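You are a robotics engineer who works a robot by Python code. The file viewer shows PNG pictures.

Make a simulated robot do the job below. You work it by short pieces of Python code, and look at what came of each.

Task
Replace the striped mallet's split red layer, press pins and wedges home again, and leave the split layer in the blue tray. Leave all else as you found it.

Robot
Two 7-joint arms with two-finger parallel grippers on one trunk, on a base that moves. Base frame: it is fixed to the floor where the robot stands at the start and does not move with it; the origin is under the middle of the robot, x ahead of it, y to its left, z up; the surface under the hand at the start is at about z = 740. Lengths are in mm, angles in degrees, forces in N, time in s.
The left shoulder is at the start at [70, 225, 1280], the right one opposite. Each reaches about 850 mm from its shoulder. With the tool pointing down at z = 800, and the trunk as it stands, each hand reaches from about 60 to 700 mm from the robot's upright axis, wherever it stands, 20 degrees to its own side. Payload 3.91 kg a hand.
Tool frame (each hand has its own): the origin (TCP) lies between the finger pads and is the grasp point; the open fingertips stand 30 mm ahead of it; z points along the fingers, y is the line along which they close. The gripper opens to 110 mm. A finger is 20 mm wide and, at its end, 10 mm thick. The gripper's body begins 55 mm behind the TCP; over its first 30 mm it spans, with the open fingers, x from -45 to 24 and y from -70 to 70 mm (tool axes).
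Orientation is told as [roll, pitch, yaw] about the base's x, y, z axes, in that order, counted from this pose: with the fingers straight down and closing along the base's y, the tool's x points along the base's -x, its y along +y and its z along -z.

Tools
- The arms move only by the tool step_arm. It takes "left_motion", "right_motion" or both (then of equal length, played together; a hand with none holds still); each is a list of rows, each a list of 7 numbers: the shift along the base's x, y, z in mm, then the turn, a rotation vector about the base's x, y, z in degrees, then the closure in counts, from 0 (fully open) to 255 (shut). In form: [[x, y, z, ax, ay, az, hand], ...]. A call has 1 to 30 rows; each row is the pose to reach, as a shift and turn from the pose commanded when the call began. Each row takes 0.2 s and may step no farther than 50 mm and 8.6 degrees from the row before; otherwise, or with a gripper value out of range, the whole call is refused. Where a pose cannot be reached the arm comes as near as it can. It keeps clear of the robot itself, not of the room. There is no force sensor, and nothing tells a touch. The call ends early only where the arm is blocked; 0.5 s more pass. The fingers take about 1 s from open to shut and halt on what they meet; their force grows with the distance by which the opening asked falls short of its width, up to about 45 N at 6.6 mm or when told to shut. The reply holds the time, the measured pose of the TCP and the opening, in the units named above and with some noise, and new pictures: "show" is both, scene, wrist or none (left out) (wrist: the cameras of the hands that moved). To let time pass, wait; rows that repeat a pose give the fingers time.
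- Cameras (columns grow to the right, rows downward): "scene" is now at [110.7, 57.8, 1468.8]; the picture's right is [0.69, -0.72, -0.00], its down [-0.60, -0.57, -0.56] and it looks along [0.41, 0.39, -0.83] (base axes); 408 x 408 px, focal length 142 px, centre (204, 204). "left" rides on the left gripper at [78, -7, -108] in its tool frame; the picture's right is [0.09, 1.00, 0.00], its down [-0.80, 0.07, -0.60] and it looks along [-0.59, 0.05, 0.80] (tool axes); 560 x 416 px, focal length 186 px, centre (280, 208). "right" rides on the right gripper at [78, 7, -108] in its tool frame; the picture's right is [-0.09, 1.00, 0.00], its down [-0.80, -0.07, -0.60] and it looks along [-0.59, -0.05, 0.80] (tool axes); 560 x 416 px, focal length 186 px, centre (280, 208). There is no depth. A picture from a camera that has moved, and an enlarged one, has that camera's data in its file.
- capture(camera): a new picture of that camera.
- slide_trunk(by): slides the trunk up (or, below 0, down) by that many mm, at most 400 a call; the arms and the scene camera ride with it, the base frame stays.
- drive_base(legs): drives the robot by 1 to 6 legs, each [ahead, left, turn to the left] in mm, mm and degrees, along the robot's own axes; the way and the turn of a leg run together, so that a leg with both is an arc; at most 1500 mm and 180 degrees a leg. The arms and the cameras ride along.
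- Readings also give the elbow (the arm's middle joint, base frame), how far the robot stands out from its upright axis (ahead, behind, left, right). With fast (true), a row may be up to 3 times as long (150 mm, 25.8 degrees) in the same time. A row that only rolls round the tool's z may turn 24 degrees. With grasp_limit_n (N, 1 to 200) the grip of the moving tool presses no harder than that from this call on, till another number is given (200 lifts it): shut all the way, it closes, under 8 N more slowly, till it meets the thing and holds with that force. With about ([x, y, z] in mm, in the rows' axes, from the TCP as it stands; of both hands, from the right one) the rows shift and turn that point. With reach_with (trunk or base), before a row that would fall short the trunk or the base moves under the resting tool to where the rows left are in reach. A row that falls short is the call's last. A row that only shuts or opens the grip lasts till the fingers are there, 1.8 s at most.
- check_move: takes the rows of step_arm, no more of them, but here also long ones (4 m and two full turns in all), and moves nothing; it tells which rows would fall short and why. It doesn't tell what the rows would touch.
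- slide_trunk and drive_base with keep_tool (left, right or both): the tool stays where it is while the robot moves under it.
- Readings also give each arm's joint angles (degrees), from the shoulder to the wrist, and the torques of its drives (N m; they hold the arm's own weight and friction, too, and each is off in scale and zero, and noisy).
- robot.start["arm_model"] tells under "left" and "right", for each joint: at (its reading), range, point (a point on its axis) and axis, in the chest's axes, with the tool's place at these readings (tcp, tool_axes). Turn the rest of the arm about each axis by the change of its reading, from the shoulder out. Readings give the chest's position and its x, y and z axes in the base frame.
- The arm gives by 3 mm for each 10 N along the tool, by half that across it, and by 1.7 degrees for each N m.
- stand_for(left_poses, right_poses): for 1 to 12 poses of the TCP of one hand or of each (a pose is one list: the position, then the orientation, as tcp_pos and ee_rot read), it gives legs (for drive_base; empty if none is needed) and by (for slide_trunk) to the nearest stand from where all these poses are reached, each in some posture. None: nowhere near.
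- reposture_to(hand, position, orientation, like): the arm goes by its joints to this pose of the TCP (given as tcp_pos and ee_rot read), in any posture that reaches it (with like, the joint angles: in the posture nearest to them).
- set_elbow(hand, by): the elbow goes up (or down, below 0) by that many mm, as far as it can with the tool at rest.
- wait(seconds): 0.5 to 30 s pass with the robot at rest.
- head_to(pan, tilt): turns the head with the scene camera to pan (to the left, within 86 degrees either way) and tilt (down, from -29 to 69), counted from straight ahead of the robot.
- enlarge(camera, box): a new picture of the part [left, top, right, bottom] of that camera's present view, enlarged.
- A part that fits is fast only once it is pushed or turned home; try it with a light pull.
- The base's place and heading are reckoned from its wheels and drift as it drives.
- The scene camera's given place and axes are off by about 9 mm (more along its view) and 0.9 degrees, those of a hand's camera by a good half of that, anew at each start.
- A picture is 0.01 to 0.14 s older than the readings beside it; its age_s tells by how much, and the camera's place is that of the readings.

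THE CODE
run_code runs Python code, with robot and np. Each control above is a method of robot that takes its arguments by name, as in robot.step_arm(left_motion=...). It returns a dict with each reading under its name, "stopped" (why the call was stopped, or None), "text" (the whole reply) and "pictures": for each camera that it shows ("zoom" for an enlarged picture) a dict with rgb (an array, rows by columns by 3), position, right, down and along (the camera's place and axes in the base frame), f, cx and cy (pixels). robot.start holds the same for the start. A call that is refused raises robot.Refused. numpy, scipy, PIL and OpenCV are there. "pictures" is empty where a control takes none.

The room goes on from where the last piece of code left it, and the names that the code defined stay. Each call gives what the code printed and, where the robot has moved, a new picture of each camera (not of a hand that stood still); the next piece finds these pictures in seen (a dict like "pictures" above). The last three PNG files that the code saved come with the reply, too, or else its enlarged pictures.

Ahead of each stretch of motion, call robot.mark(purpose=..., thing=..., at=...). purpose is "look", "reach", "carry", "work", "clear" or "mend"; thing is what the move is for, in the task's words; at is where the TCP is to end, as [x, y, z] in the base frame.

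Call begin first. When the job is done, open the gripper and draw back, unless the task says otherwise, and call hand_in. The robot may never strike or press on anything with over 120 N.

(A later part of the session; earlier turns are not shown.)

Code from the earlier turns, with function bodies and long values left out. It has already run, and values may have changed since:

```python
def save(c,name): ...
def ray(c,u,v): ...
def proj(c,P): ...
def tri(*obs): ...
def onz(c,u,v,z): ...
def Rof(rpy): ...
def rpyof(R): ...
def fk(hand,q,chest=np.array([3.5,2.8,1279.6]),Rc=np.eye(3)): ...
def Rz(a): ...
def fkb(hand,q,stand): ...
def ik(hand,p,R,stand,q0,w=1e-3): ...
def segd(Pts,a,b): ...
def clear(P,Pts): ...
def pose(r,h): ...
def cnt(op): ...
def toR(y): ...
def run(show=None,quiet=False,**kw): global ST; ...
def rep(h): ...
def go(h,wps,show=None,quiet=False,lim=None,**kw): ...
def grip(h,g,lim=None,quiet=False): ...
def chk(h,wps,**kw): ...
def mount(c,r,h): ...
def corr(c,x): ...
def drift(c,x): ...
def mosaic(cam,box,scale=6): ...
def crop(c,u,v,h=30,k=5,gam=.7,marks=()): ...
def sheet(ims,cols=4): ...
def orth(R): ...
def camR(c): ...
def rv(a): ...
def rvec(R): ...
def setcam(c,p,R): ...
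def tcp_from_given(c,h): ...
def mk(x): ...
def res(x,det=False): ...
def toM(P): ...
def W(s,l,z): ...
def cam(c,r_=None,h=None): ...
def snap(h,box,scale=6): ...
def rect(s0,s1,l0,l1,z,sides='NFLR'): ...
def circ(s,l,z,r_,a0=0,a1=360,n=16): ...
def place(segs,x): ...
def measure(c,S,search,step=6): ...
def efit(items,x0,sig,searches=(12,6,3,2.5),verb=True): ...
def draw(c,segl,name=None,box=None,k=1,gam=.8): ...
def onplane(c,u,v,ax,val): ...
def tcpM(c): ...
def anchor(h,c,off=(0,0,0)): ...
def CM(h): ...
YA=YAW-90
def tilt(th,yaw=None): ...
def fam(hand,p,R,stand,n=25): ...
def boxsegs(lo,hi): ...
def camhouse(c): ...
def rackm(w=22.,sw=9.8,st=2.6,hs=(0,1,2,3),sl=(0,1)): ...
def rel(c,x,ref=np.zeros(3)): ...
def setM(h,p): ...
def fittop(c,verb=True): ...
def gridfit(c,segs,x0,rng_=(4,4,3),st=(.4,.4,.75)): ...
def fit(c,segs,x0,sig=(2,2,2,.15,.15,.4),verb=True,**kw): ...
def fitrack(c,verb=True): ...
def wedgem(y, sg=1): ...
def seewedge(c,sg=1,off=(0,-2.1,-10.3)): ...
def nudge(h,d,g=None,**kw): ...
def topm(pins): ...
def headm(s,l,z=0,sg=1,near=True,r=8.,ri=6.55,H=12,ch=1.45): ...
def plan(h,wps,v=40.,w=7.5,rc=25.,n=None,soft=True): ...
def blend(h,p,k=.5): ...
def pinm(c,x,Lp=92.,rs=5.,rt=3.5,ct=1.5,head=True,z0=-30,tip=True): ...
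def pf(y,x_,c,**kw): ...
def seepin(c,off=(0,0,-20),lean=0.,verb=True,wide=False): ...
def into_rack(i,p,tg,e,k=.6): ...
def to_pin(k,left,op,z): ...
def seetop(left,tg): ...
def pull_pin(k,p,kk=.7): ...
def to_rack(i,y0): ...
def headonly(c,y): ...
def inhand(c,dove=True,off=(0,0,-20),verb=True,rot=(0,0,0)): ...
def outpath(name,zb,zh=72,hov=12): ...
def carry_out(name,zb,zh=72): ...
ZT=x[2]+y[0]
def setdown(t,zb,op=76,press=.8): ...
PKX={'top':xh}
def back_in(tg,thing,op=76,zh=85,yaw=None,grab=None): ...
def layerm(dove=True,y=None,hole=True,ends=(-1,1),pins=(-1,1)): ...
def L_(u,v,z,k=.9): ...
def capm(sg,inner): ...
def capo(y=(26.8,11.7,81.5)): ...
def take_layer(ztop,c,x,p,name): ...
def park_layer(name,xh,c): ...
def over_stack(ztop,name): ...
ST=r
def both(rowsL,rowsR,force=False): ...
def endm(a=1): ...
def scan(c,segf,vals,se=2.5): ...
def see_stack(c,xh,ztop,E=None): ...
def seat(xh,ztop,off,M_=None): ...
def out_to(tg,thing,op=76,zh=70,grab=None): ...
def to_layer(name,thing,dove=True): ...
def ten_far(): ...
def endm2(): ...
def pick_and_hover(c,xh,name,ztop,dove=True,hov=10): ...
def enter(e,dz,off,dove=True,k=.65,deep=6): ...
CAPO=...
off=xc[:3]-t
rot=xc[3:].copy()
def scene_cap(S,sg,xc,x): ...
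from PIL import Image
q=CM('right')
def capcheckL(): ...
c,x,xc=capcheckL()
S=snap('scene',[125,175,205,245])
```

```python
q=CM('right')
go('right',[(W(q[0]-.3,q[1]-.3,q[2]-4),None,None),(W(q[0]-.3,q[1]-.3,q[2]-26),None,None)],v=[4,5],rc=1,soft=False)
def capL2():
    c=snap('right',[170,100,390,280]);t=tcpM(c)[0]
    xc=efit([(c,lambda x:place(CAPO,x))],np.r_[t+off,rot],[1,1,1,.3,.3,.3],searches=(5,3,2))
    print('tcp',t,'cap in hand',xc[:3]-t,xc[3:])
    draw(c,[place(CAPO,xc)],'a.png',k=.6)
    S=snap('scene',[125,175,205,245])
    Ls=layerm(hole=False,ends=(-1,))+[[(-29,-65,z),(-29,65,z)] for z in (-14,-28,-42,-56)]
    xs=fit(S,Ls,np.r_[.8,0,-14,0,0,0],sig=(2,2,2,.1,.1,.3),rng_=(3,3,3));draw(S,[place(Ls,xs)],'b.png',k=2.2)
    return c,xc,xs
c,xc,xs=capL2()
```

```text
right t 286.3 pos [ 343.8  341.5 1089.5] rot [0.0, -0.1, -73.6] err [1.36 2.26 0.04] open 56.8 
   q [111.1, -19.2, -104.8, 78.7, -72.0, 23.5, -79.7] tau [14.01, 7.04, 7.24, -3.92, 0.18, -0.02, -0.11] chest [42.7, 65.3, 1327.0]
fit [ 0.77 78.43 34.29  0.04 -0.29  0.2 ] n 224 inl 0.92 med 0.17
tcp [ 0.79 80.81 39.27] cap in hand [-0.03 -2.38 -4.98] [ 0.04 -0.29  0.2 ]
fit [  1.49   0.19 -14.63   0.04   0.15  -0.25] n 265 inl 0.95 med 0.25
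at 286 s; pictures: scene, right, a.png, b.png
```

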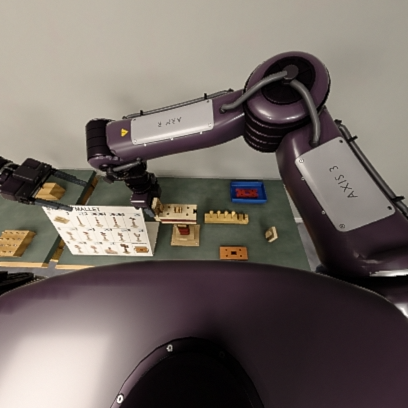

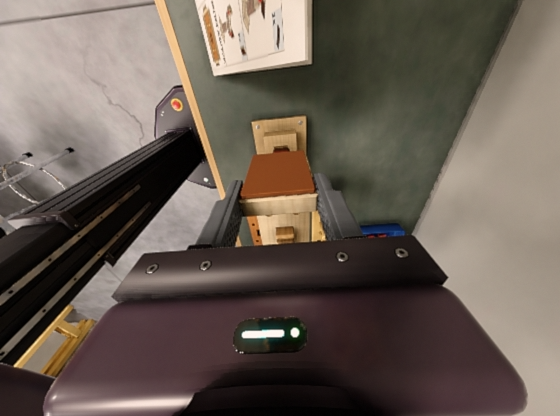

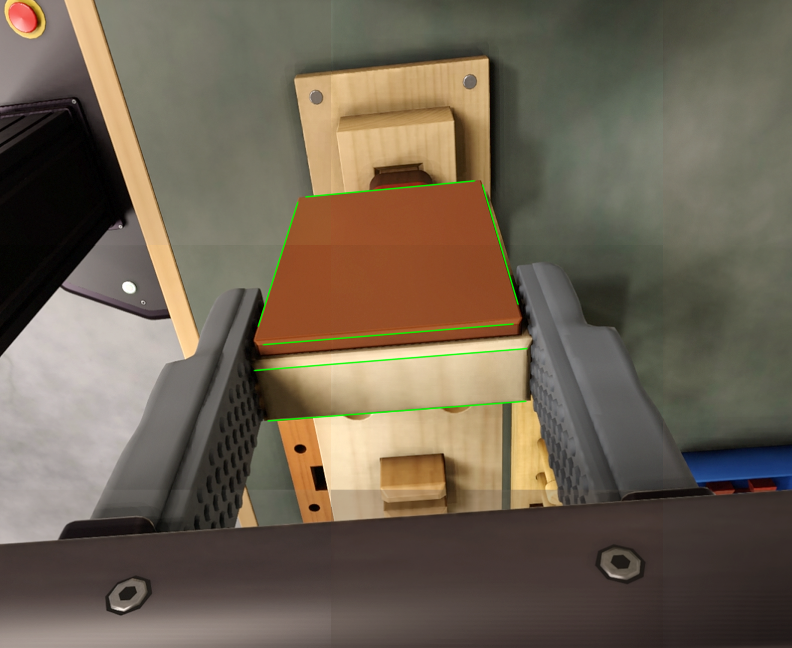

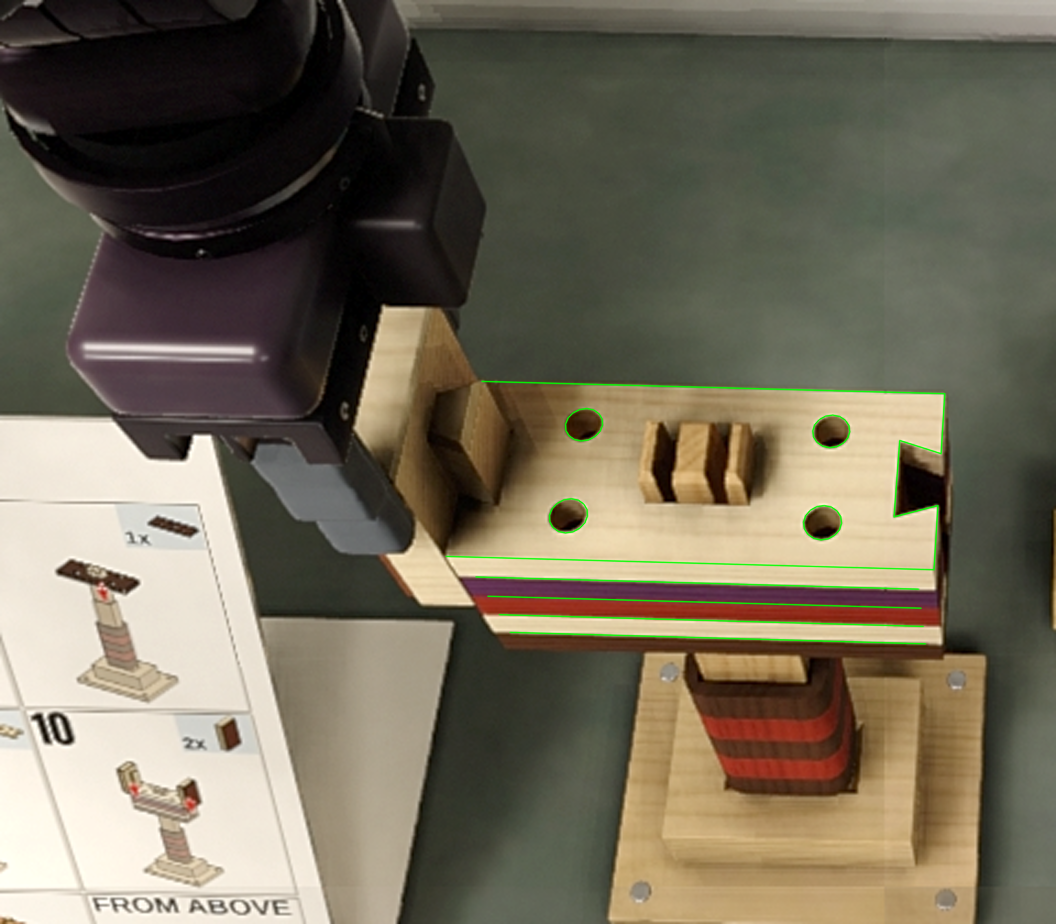

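```python
q=CM('right')
go('right',[(W(q[0]-.4,q[1]+.1,q[2]-34.6),None,None)],v=6,soft=False)
c,xc,xs=capL2()
```

```text
right t 288.2 pos [ 341.6  340.  1055.4] rot [0.0, -0.1, -73.6] err [-0.43  0.77  0.54] open 56.8 
   q [106.1, -20.0, -106.8, 77.8, -71.0, 19.2, -80.1] tau [13.99, 4.85, 7.2, -3.66, 0.03, 0.16, -0.22] chest [43.2, 64.7, 1327.2]
fit [-1.62 77.97 -0.41  0.14 -0.25  0.18] n 224 inl 0.92 med 0.21
tcp [-1.46 80.8   5.31] cap in hand [-0.16 -2.83 -5.72] [ 0.14 -0.25  0.18]
fit [  0.79   0.42 -15.53   0.04   0.01  -0.16] n 264 inl 0.99 med 0.25
at 288 s; pictures: scene, right, a.png, b.png
```

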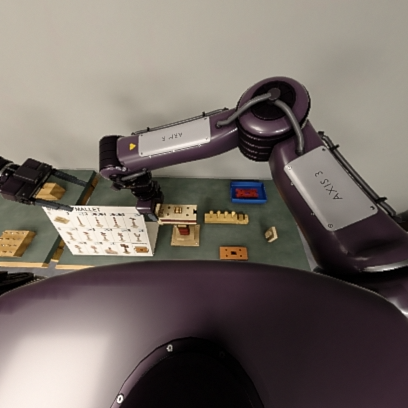

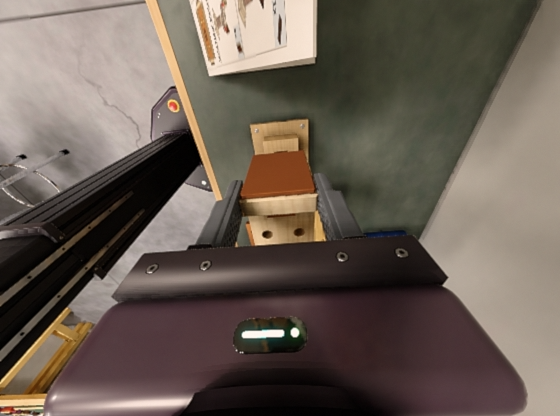

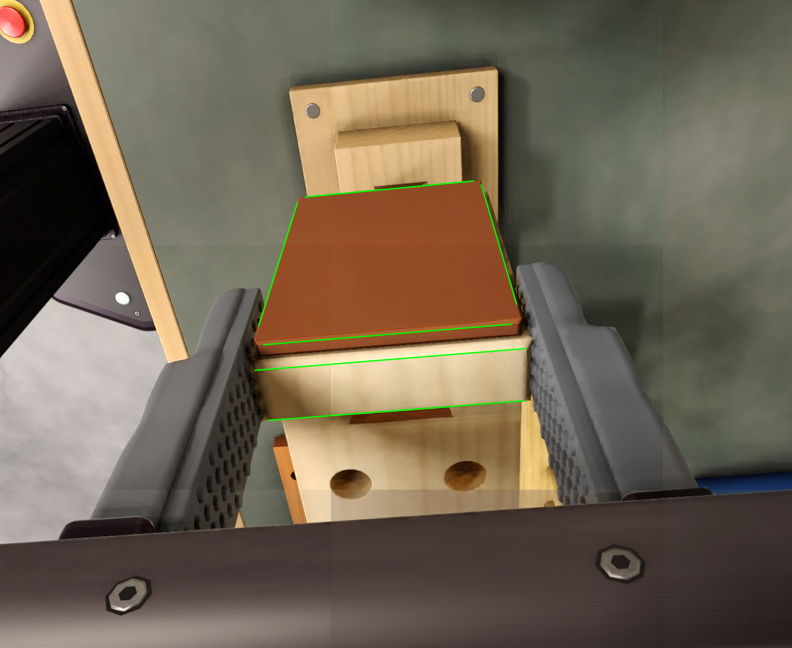

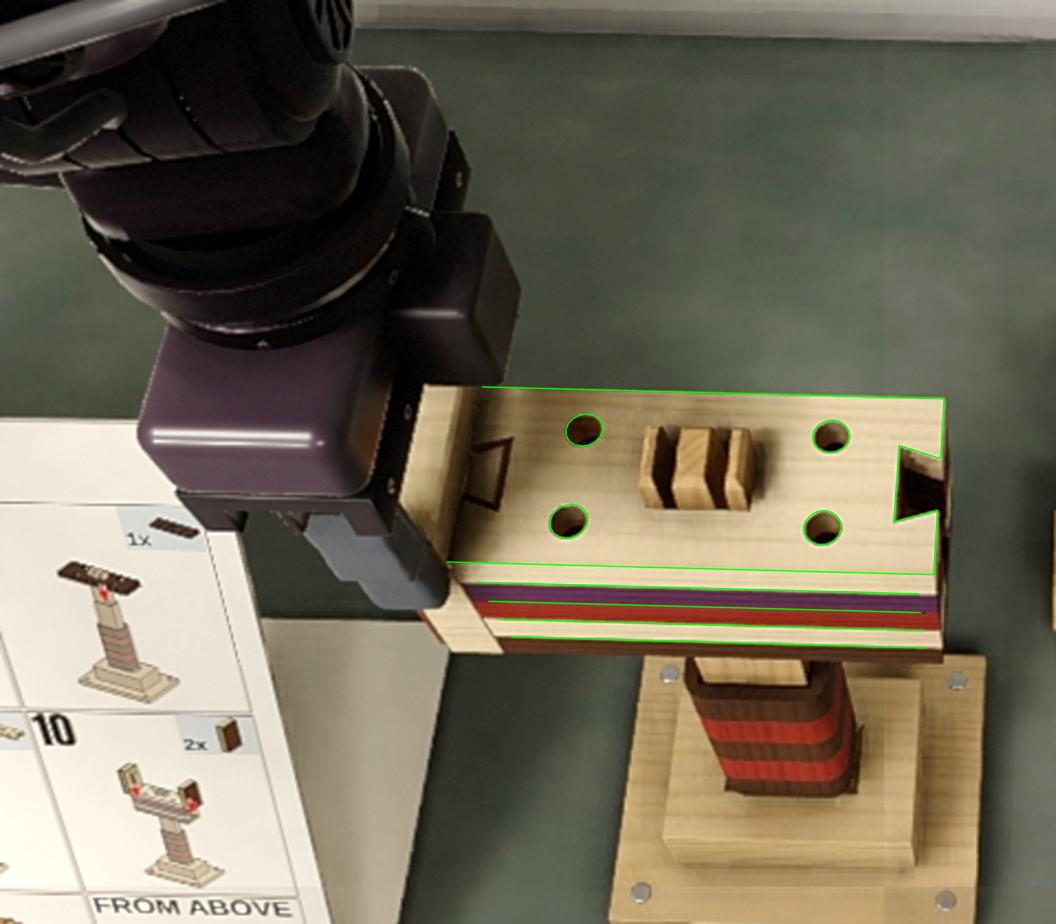

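```python
robot.mark(purpose='clear',thing='left end cap',at=W(0,80,70).tolist())
grip('right',cnt(76),quiet=True)
c=snap('right',[170,100,390,280]);t=tcpM(c)[0]
xc=efit([(c,lambda x:place(CAPO,x))],np.r_[t+off,rot],[1,1,1,.3,.3,.3],searches=(6,4,2));print(xc[:3]-t)
pp=PKX['capR'];print(pp)
out_to(pp[:3]+[0,-3,13],'right end cap',grab=pp[:3]+[0,-3,4.5])
c=snap('right',[170,100,390,280]);t=tcpM(c)[0]
CR=capm(-1,True)
xc=fit(c,CR,pp,sig=(2,2,2,.4,.4,.6),rng_=(3,4,4));print(xc[:3]-t,tcpM(c))
draw(c,[place(CR,xc)],'a.png',k=.8)
```

```text
fit [-1.65 79.29  2.85 -0.12 -0.57  0.21] n 181 inl 0.82 med 0.17
[-0.03 -0.95 -1.95]
[   0.55 -465.46 -226.11   -0.38    0.16    0.09]
right t 294.6 pos [ 501.1 -185.8  837.9] rot [0.0, 0.1, -73.6] err [1.49 0.13 0.87] open 75.7 
   q [79.6, 68.5, -123.6, 99.7, -47.5, -10.4, -150.6] tau [10.31, 3.2, 6.21, -0.12, 0.19, 0.06, -0.13] chest [43.3, 61.4, 1327.9]
fit [  -0.37 -465.52 -225.93   -0.15    0.26    0.05] n 214 inl 0.78 med 0.36
[ -1.32   3.82 -13.61] (array([   0.94, -469.33, -212.32]), array([ -0.06,   0.04, -90.13]))
at 295 s; pictures: scene, right, a.png
```

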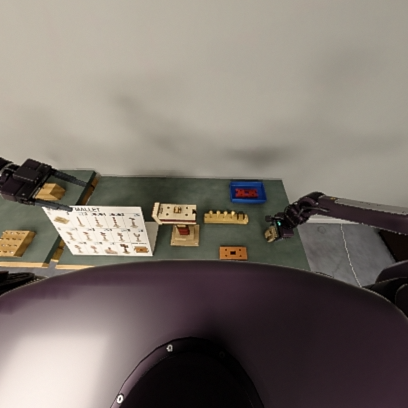

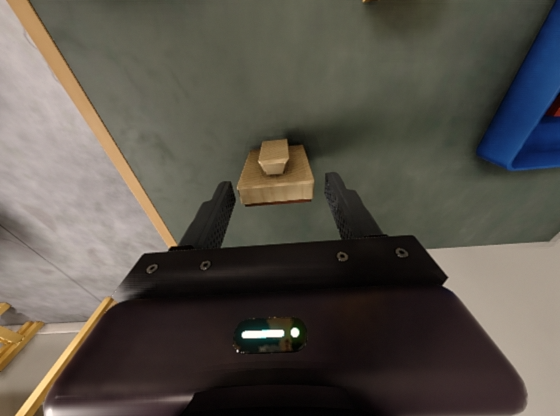

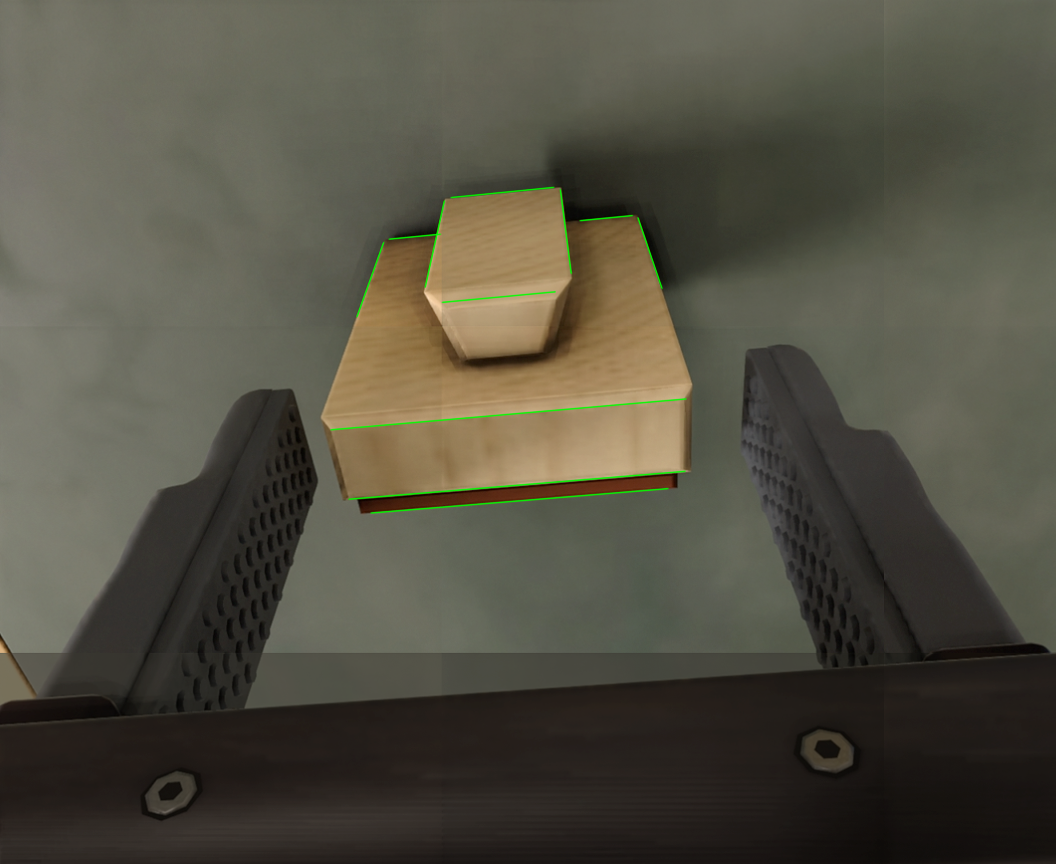

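```python
S=snap('scene',[135,185,205,245])
Ls=layerm(hole=False,ends=(-1,))+[[(-29,-65,z),(-29,65,z)] for z in (-14,-28,-42,-56)]
xs=fit(S,Ls,np.r_[.8,0,-14,0,0,0],sig=(2,2,2,.1,.1,.3),rng_=(3,3,3))
Ct=rect(-27.5,27.5,79.5-6.7,79.5+6.5,14)
draw(S,[place(Ls,xs),place(Ct,xs)],'a.png',k=2.5)
Lc=snap('left',[200,100,360,260]);Image.fromarray(Lc['rgb']).save('b.png')
```

```text
fit [  0.67   0.38 -14.67   0.03  -0.04  -0.17] n 264 inl 0.95 med 0.29
at 295 s; pictures: a.png, b.png
```

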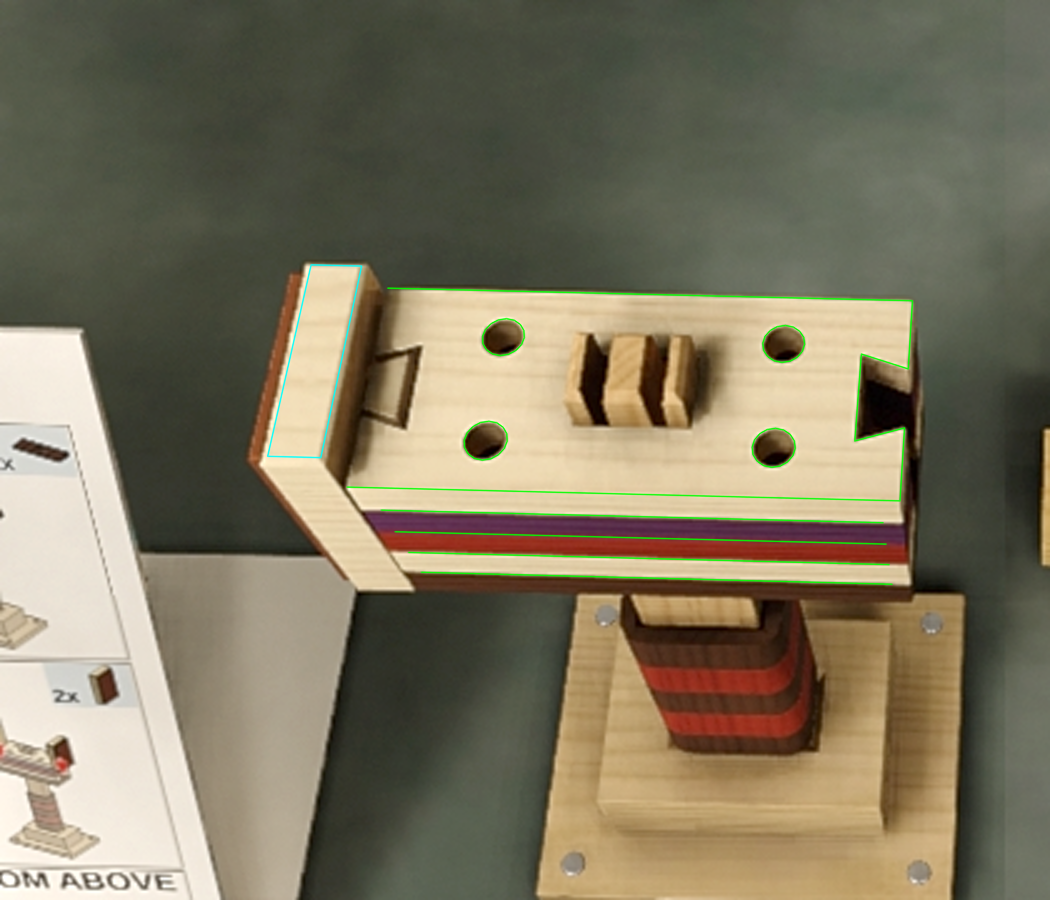

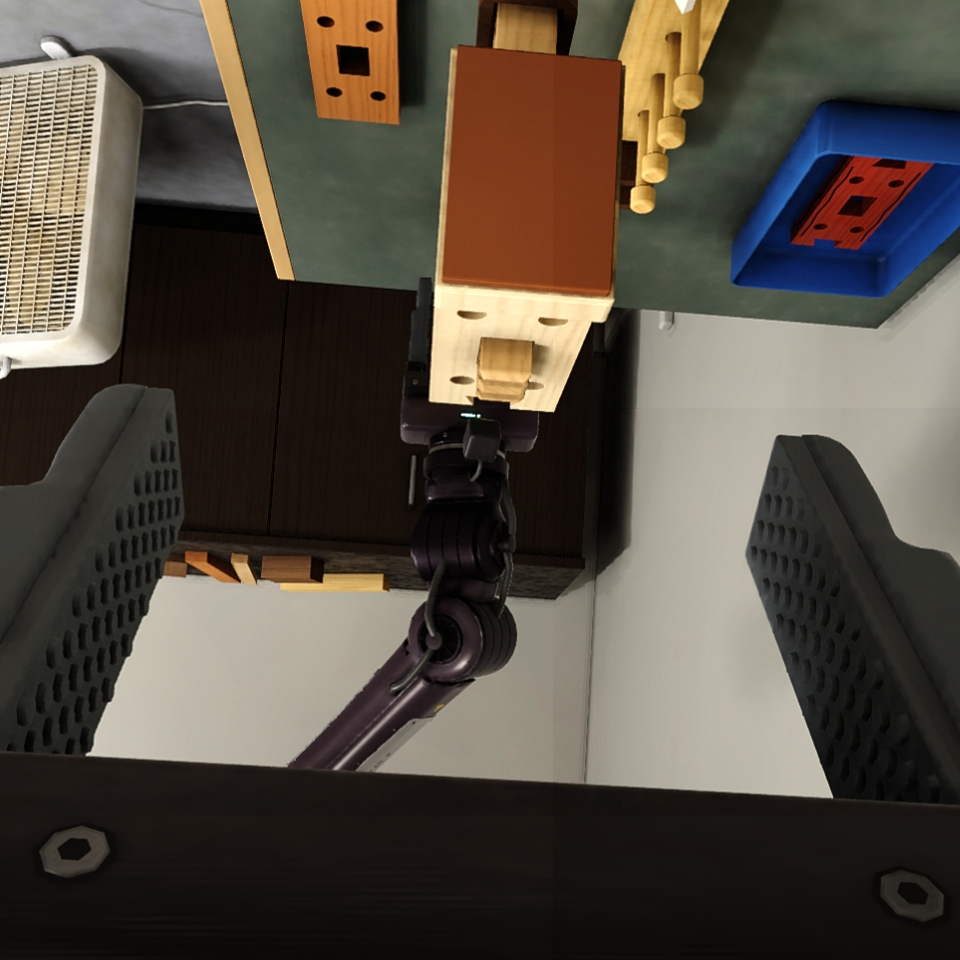

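```python
d=xc[:3]-t-[0,2.6,-4.6];blend('right',t,.6)
nudge('right',[.75*d[0],.75*d[1],d[2]],g=cnt(64),n=2,quiet=True)
grip('right',255)
c=snap('right',[170,100,390,280]);t=tcpM(c)[0]
xc=fit(c,CR,np.r_[t+[0,2.6,-4.6],-.3,0,0],sig=(1,2,2,.4,.4,.4),rng_=(1.2,3,3));off=xc[:3]-t;rot=xc[3:].copy();print(off,rot,tcpM(c))
draw(c,[place(CR,xc)],'a.png',k=.6)
q=CM('right');tg=np.array([-off[0]-.3,-79.8-off[1],80-off[2]])
wp=[(W(q[0],q[1],ZT+185),None,None),(W(30,-225,105),None,None),(W(tg[0],tg[1],105),YA-.15,None),(W(*tg),None,None)]
rows=plan('right',wp,v=[30,42,42,14],rc=[30,50,12])
t_=robot.check_move(right_motion=rows)['text'];print(t_)
if 'every row' in t_ and abs(off[0])<1 and ST['right_opening']>55:
    robot.mark(purpose='carry',thing='right end cap into its dovetail slot',at=W(tg[0],tg[1],5).tolist())
    run(right=rows)
    c=snap('right',[170,10,390,280]);Image.fromarray(c['rgb']).save('b.png')
```

```text
right t 296.7 pos [ 500.6 -182.9  829.6] rot [0.1, -0.2, -73.6] err [1.82 2.87 1.11] open 56.9 
   q [78.4, 67.4, -123.7, 98.9, -46.3, -10.8, -150.2] tau [10.48, 3.62, 6.0, 0.67, 0.3, 0.11, -0.17] chest [43.3, 61.5, 1327.9]
fit [   1.45 -465.26 -226.38   -0.3    -0.     -0.05] n 225 inl 0.93 med 0.34
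[ 0.18  0.85 -5.35] [-0.3  -0.   -0.05] (array([   1.27, -466.12, -221.03]), array([  0.08,  -0.18, -90.1 ]))
every row is in reach
right t 301.4 pos [ 389.8  188.4 1134.9] rot [0.2, -0.1, -73.6] err [ 1.22  2.76 -0.59] open 56.9 
   q [121.9, 11.1, -106.4, 112.0, -68.9, 25.1, -77.7] tau [14.44, 4.05, 7.35, -4.52, 0.05, 0.19, -0.19] chest [43.2, 63.1, 1326.4]
at 301 s; pictures: scene, right, a.png, b.png
```

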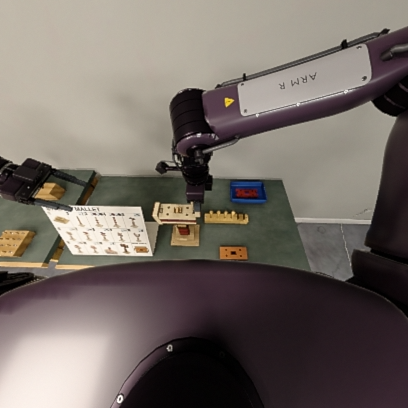

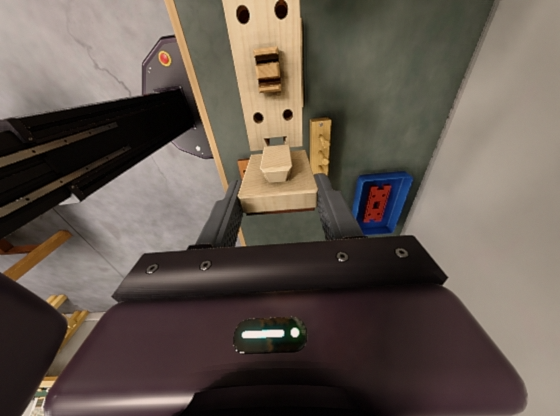

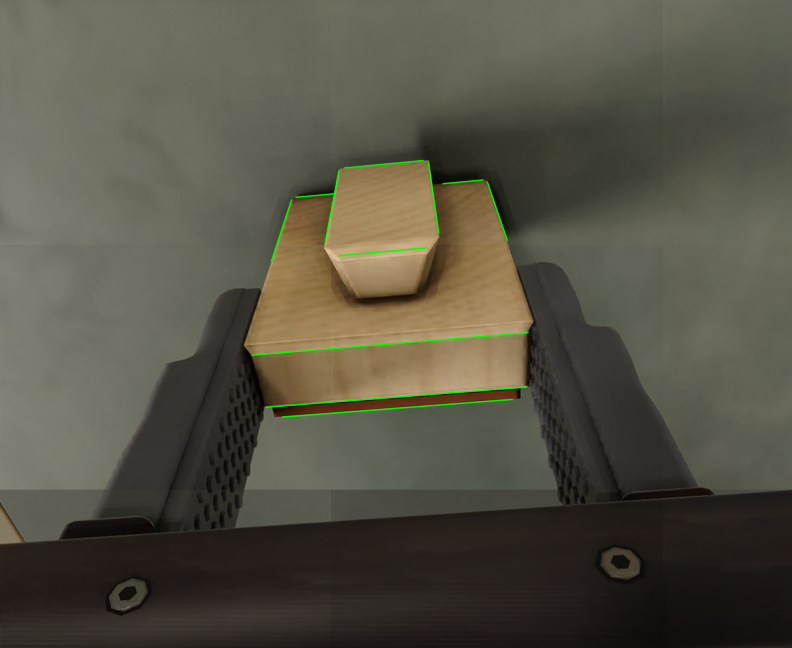

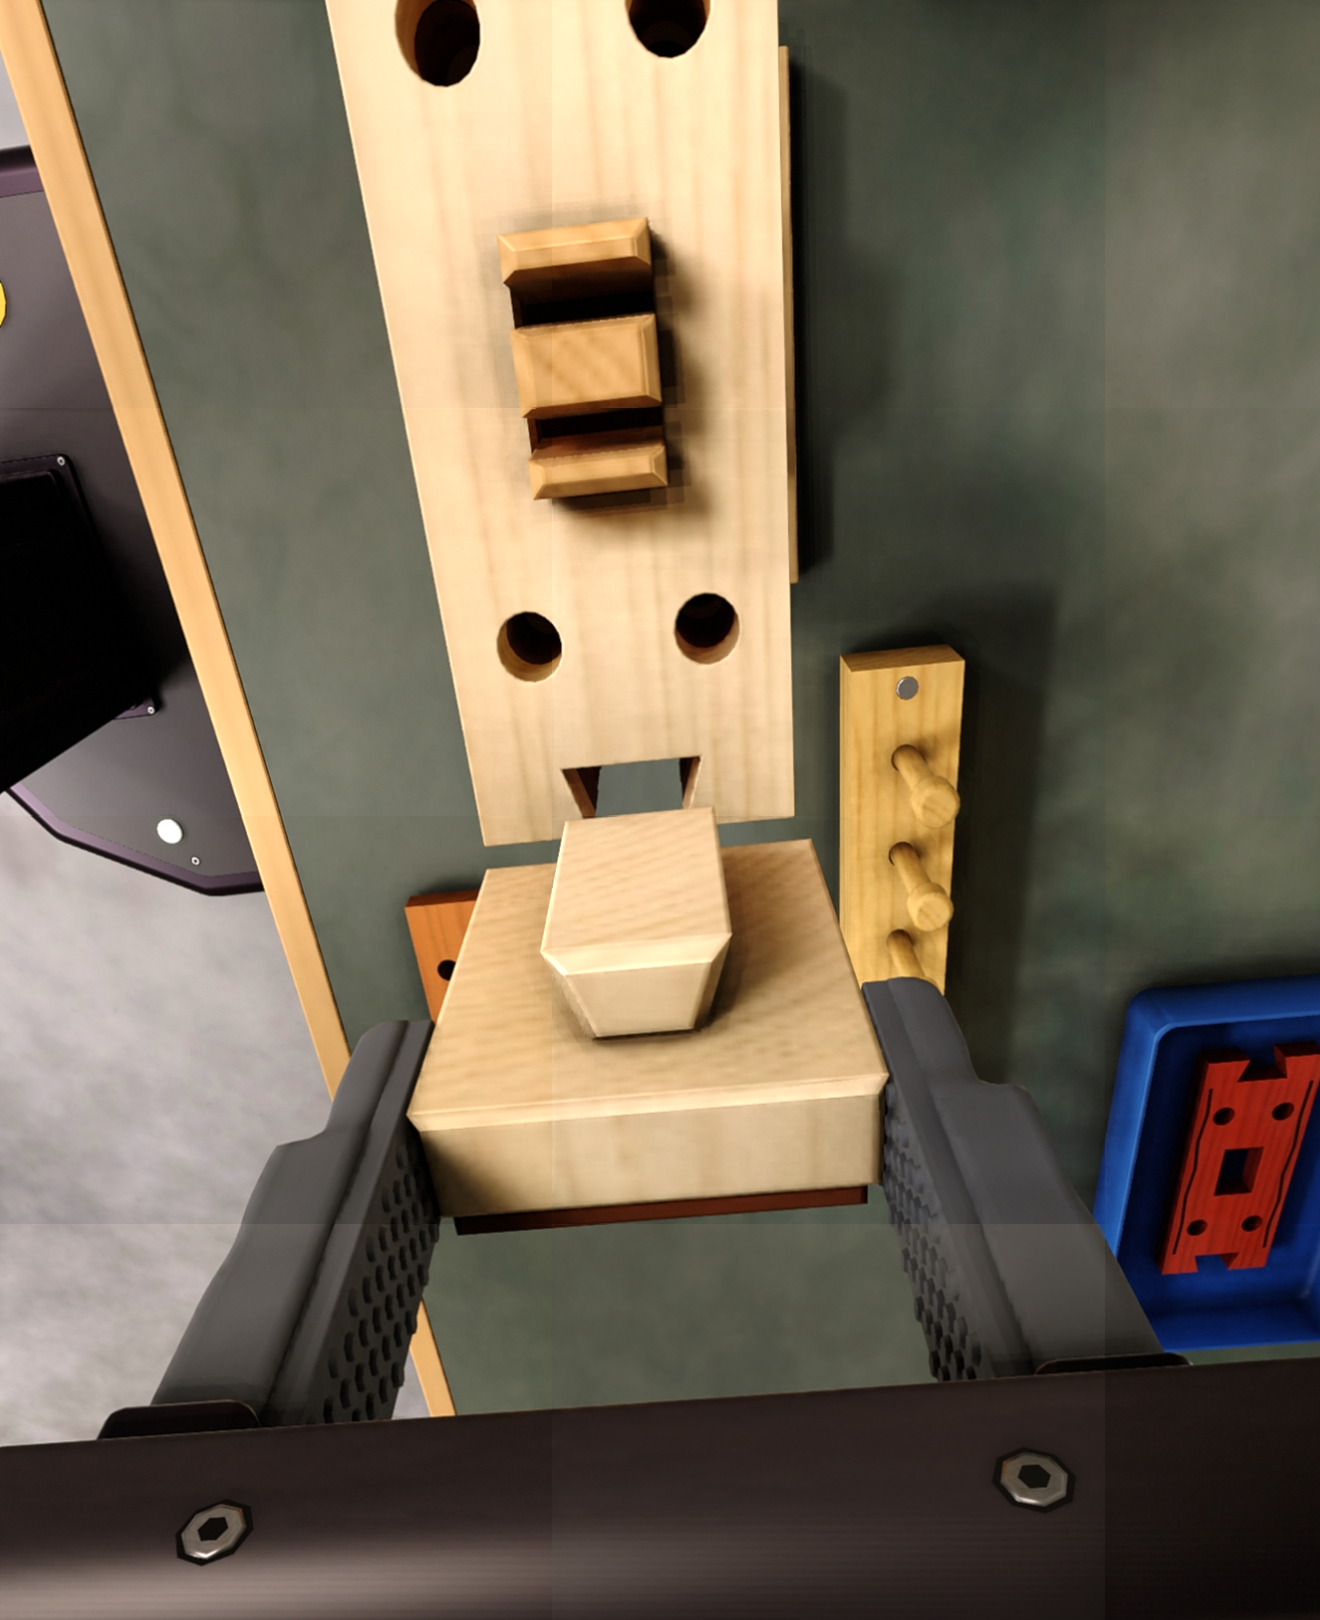

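```python
def capcheckR(S_=True,ends=(-1,)):
    c=snap('right',[190,0,370,240]);t=tcpM(c)[0]
    Lm=layerm(hole=False,ends=ends)
    x=fit(c,Lm,np.r_[0,0,-14,0,0,0],sig=(2,2,1,.2,.15,.5),rng_=(3,4,3))
    xc=efit([(c,lambda x:place(CR,x))],np.r_[t+off,rot],[1,1,1,.3,.3,.3],searches=(5,3,2))
    rib=xc[:3]+rv(xc[3:])@[0,15,-65];slot=x[:3]+rv(x[3:])@[0,-64.5,0]
    print('cap in hand',xc[:3]-t,xc[3:],'err',xc[:3]-x[:3]-[0,-79.5,14],'rib-slot',rib-slot,'yaw',xc[5]-x[5])
    draw(c,[place(Lm,x),place(CR,xc)],'a.png',k=.8)
    return c,x,xc
c,x,xc=capcheckR()
```

```text
fit [ -0.65   0.18 -15.13  -0.04  -0.19  -0.06] n 265 inl 0.84 med 0.41
fit [  0.88 -78.18  79.44  -0.3   -0.04  -0.12] n 224 inl 0.97 med 0.27
cap in hand [ 0.18  0.98 -5.3 ] [-0.3  -0.04 -0.12] err [ 1.54  1.14 80.57] rib-slot [ 1.68  0.8  29.45] yaw -0.05791762257667201
at 301 s; pictures: a.png
```

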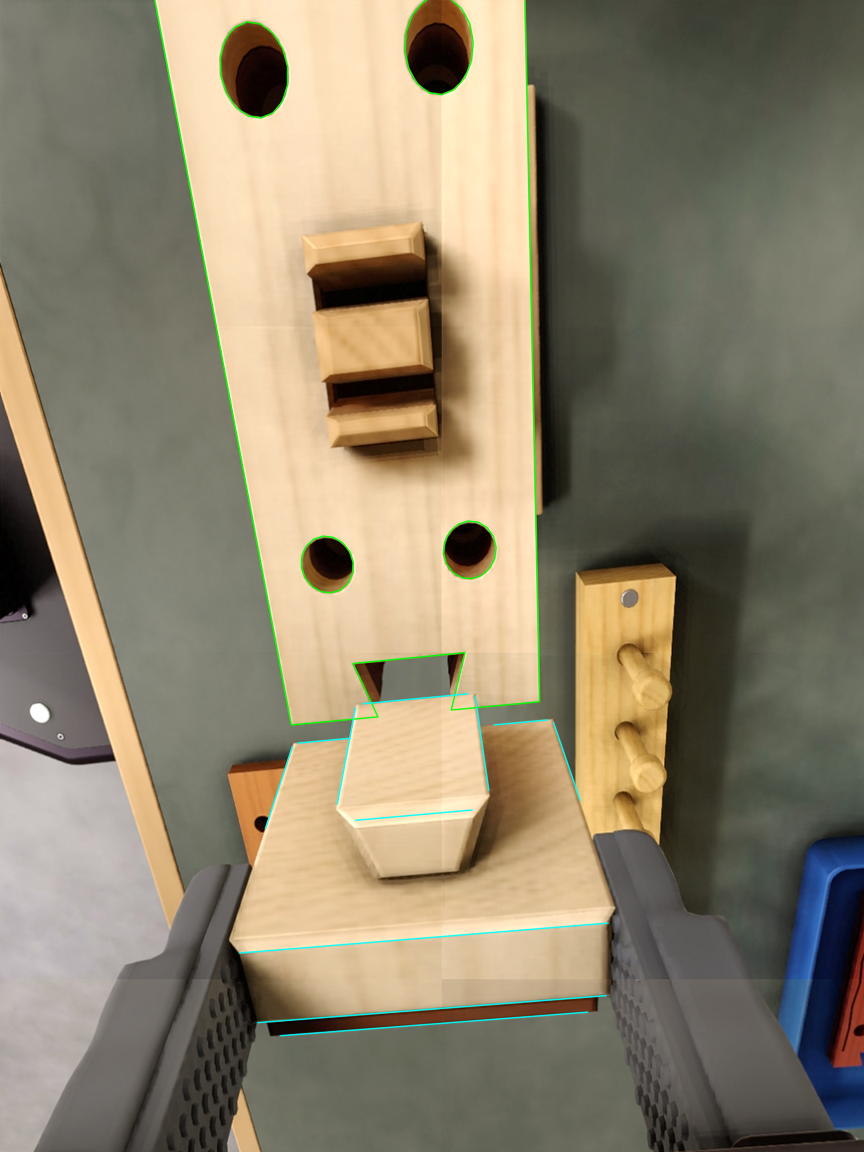

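```python
q=CM('right')
go('right',[(W(q[0]-1.1,q[1]-.8,q[2]-6),None,None),(W(q[0]-1.1,q[1]-.8,q[2]-21),None,None)],v=[6,7],rc=2,soft=False)
c,x,xc=capcheckR()
```

```text
right t 302.7 pos [ 388.6  185.1 1116. ] rot [0.2, -0.1, -73.6] err [0.85 0.54 1.51] open 56.9 
   q [119.6, 10.6, -108.0, 112.6, -67.5, 22.0, -77.1] tau [14.01, 4.0, 7.3, -4.21, 0.1, 0.14, -0.22] chest [43.2, 63.2, 1326.4]
fit [ -0.8   -0.6  -12.89   0.12  -0.08  -0.07] n 219 inl 0.86 med 0.44
fit [ -1.33 -79.72  60.26  -0.41   0.02  -0.15] n 219 inl 0.92 med 0.29
cap in hand [ 0.19  1.07 -5.17] [-0.41  0.02 -0.15] err [-0.53  0.38 59.14] rib-slot [-0.43 -0.08  8.17] yaw -0.07882680610290958
at 303 s; pictures: scene, right, a.png
```

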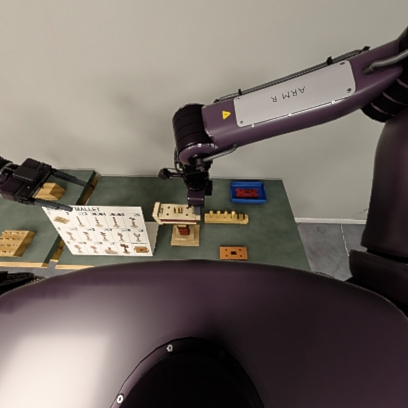

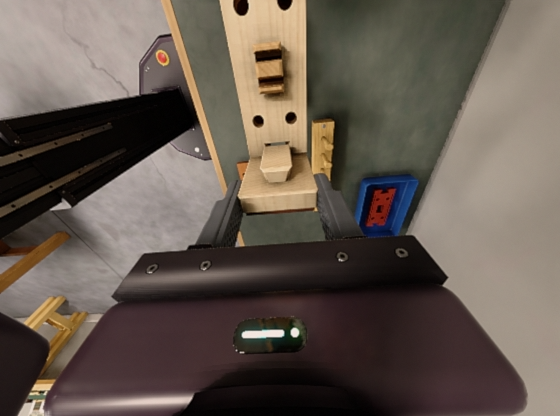

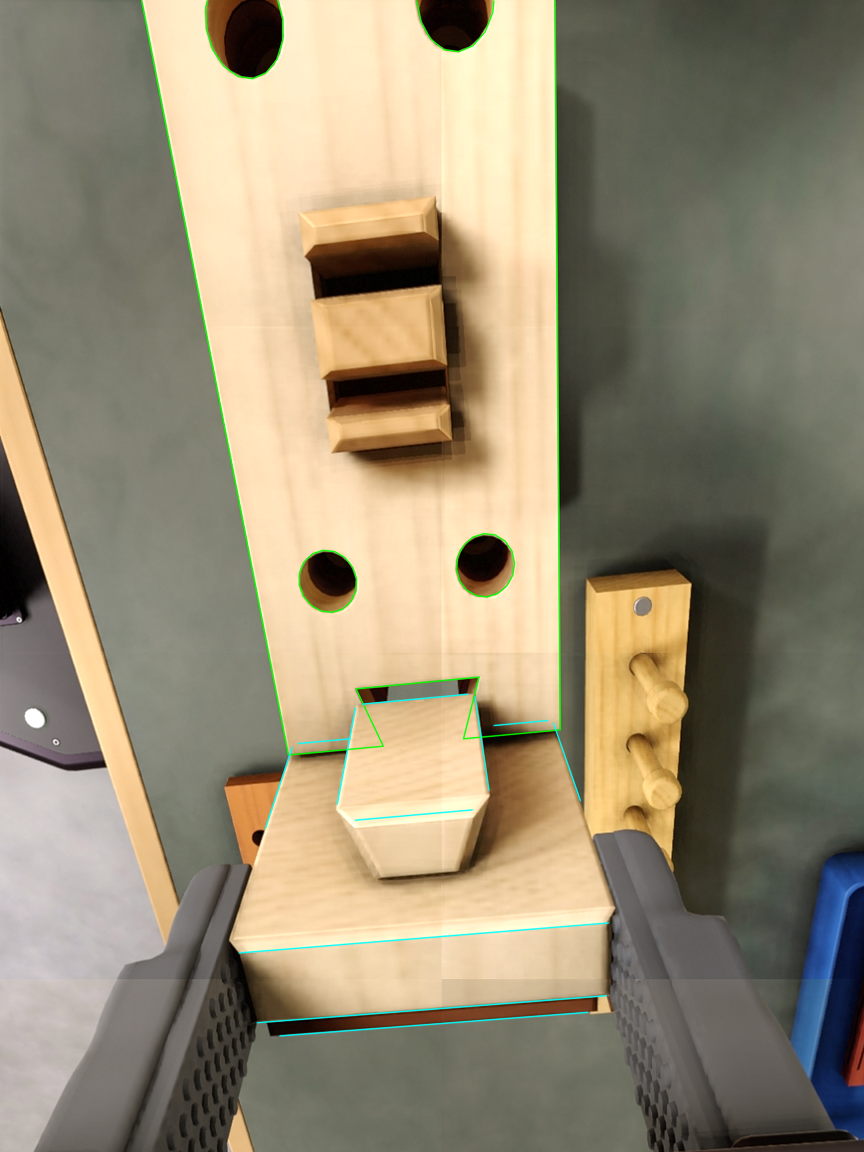

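```python
q=CM('right');h0=xc[2]-x[2]-14
go('right',[(W(q[0]+.15,q[1],q[2]-24),None,None)],v=5,soft=False)
def capR2():
    c=snap('right',[190,0,370,240]);t=tcpM(c)[0]
    Lm=rect(-29,29,-65,30,0,'NF')+circ(-15.1,-36.8,0,5.45)+circ(15.1,-36.8,0,5.45)
    x=fit(c,Lm,np.r_[0,0,-14,0,0,0],sig=(2,2,1,.1,.1,.4),rng_=(3,4,3))
    Cm=CR[:3]+[[(-9,20.,-14),(9,20.,-14)]]+[[(a*29,8.2,-3),(a*29,8.2,-13)] for a in (-1,1)]
    xc=efit([(c,lambda x:place(Cm,x))],np.r_[t+off,rot],[1,1,1,.3,.3,.3],searches=(5,3,2))
    print('cap in hand',xc[:3]-t,xc[3:],'err',xc[:3]-x[:3]-[0,-79.5,14])
    draw(c,[place(Lm,x),place(Cm,xc)],'a.png',k=.7)
    return c,x,xc
c,x,xc=capR2();e=xc[:3]-x[:3]-[0,-79.5,14]
if abs(e[2]-(h0-24))<2.5:
    q=CM('right');go('right',[(W(q[0],q[1],q[2]-e[2]-.4),None,None)],v=6,soft=False)
    c,x,xc=capR2()
```

```text
right t 304.3 pos [ 388.9  185.6 1089.9] rot [0.2, -0.1, -73.6] err [ 1.    1.   -0.59] open 56.9 
   q [116.9, 9.7, -110.1, 112.2, -65.9, 18.6, -77.1] tau [14.54, 4.29, 7.37, -3.23, 0.06, 0.06, -0.14] chest [43.3, 63.3, 1326.4]
fit [ -0.24  -0.81 -14.31   0.08  -0.06   0.21] n 144 inl 0.96 med 0.16
fit [ -0.35 -79.65  33.92  -0.47  -0.19  -0.02] n 129 inl 0.98 med 0.25
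cap in hand [-0.05  0.67 -5.78] [-0.47 -0.19 -0.02] err [-0.11  0.66 34.23]
right t 306.0 pos [ 388.   187.2 1055.9] rot [0.1, -0.1, -73.5] err [0.1  2.6  0.04] open 56.9 
   q [113.1, 8.2, -113.1, 111.0, -63.8, 14.3, -77.4] tau [13.69, 3.39, 6.94, -3.19, 0.3, 0.01, -0.21] chest [43.3, 63.3, 1326.4]
fit [ -0.49   0.18 -15.87   0.12  -0.02   0.12] n 171 inl 0.97 med 0.21
fit [ -0.19 -77.61   1.29   0.19  -0.09   0.02] n 142 inl 0.99 med 0.19
cap in hand [ 0.01  1.66 -4.31] [ 0.19 -0.09  0.02] err [0.3  1.71 3.15]
at 306 s; pictures: scene, right, a.png
```

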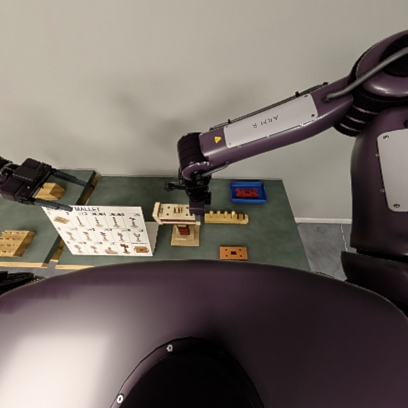

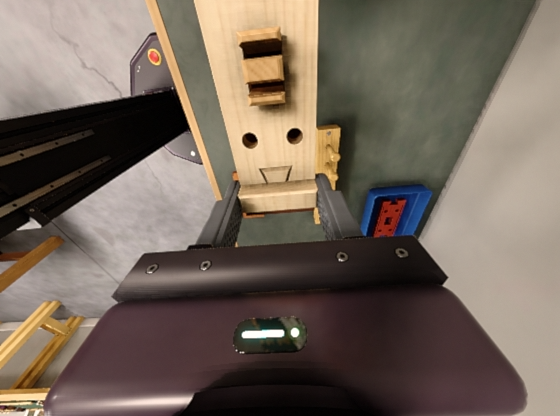

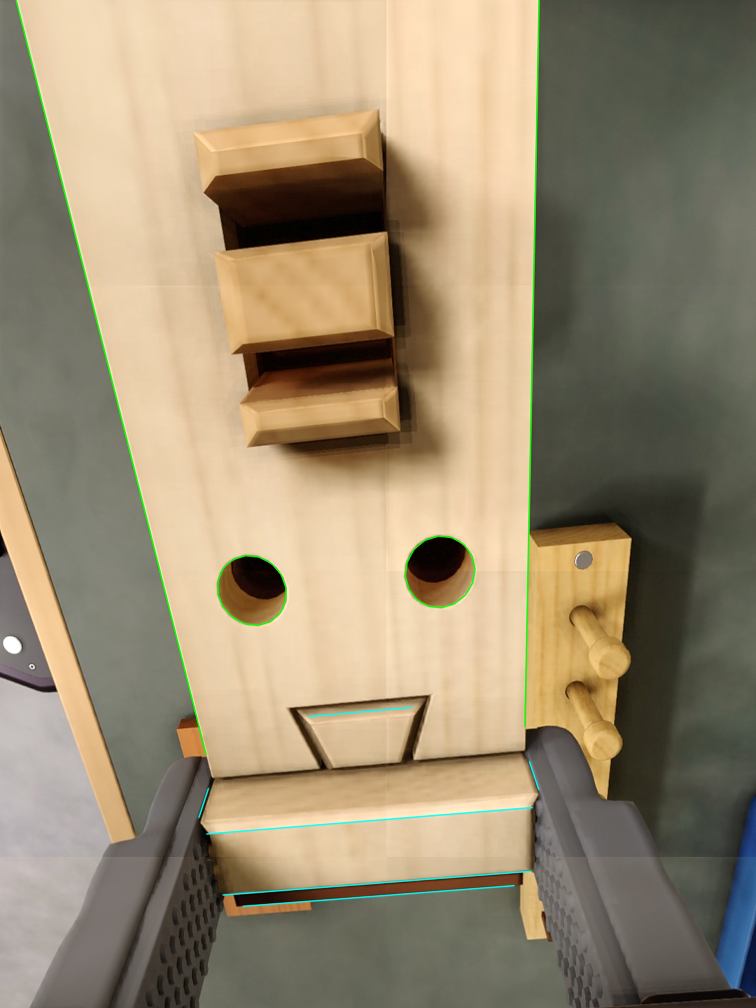

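```python
robot.mark(purpose='clear',thing='right end cap',at=W(0,-80,70).tolist())
grip('right',cnt(76),quiet=True)
c=snap('right',[190,0,370,240]);t=tcpM(c)[0]
Lm=rect(-29,29,-65,30,0,'NF')+circ(-15.1,-36.8,0,5.45)+circ(15.1,-36.8,0,5.45)
x=fit(c,Lm,np.r_[0,0,-14,0,0,0],sig=(2,2,1,.1,.1,.4),rng_=(3,4,3))
Cm=CR[:3]+[[(-9,20.,-14),(9,20.,-14)]]+[[(a*29,8.2,-3),(a*29,8.2,-13)] for a in (-1,1)]+rect(-27.5,27.5,-6,6,0,'NF')
xc=efit([(c,lambda x:place(Cm,x))],np.r_[x[:3]+[0,-79.5,14],0,0,0],[1,1,1,.3,.3,.3],searches=(6,4,2))
print('err',xc[:3]-x[:3]-[0,-79.5,14])
draw(c,[place(Lm,x),place(Cm,xc),place(Cm,np.r_[x[:3]+[0,-79.5,14],0,0,0])],'b.png',box=[200,800,900,1400],k=1.5)
```

```text
fit [ -1.06   0.03 -14.43   0.15   0.01   0.13] n 171 inl 0.96 med 0.20
fit [ -0.37 -79.18   0.39   0.07   0.21   0.53] n 165 inl 0.93 med 0.17
err [0.69 0.29 0.82]
at 307 s; pictures: scene, right, b.png
```

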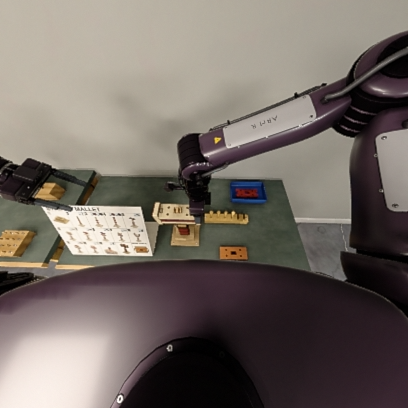

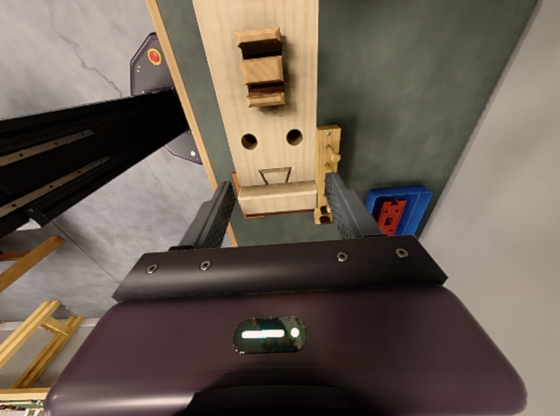

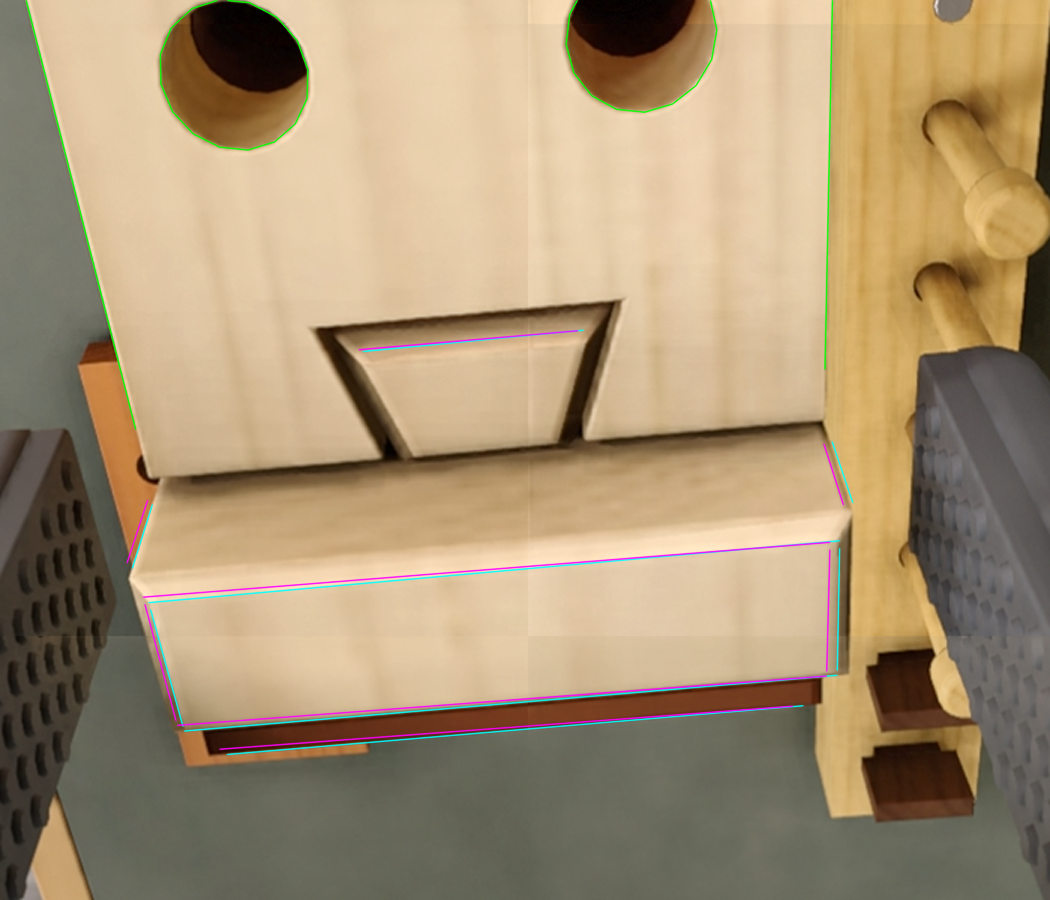

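```python
c,xh=to_layer('top','top layer',dove=False)
S=snap('scene',[135,185,215,245]);Image.fromarray(S['rgb']).resize((1120,840),Image.BICUBIC).save('b.png')
```

```text
right t 311.3 pos [351.  -10.4 780.3] rot [0.0, -0.1, -73.5] err [1.7  2.27 0.56] open 75.9 
   q [65.2, 39.0, -124.2, 107.2, -45.0, -32.0, -117.8] tau [10.59, 2.4, 4.99, 2.71, 0.2, 0.14, -0.22] chest [42.9, 62.4, 1327.1]
fit [ -94.07 -259.13 -298.6    -0.34   -0.21    0.25] n 352 inl 0.84 med 0.47
[ -1.25  -1.3  -27.58]
at 311 s; pictures: scene, right, a.png, b.png
```

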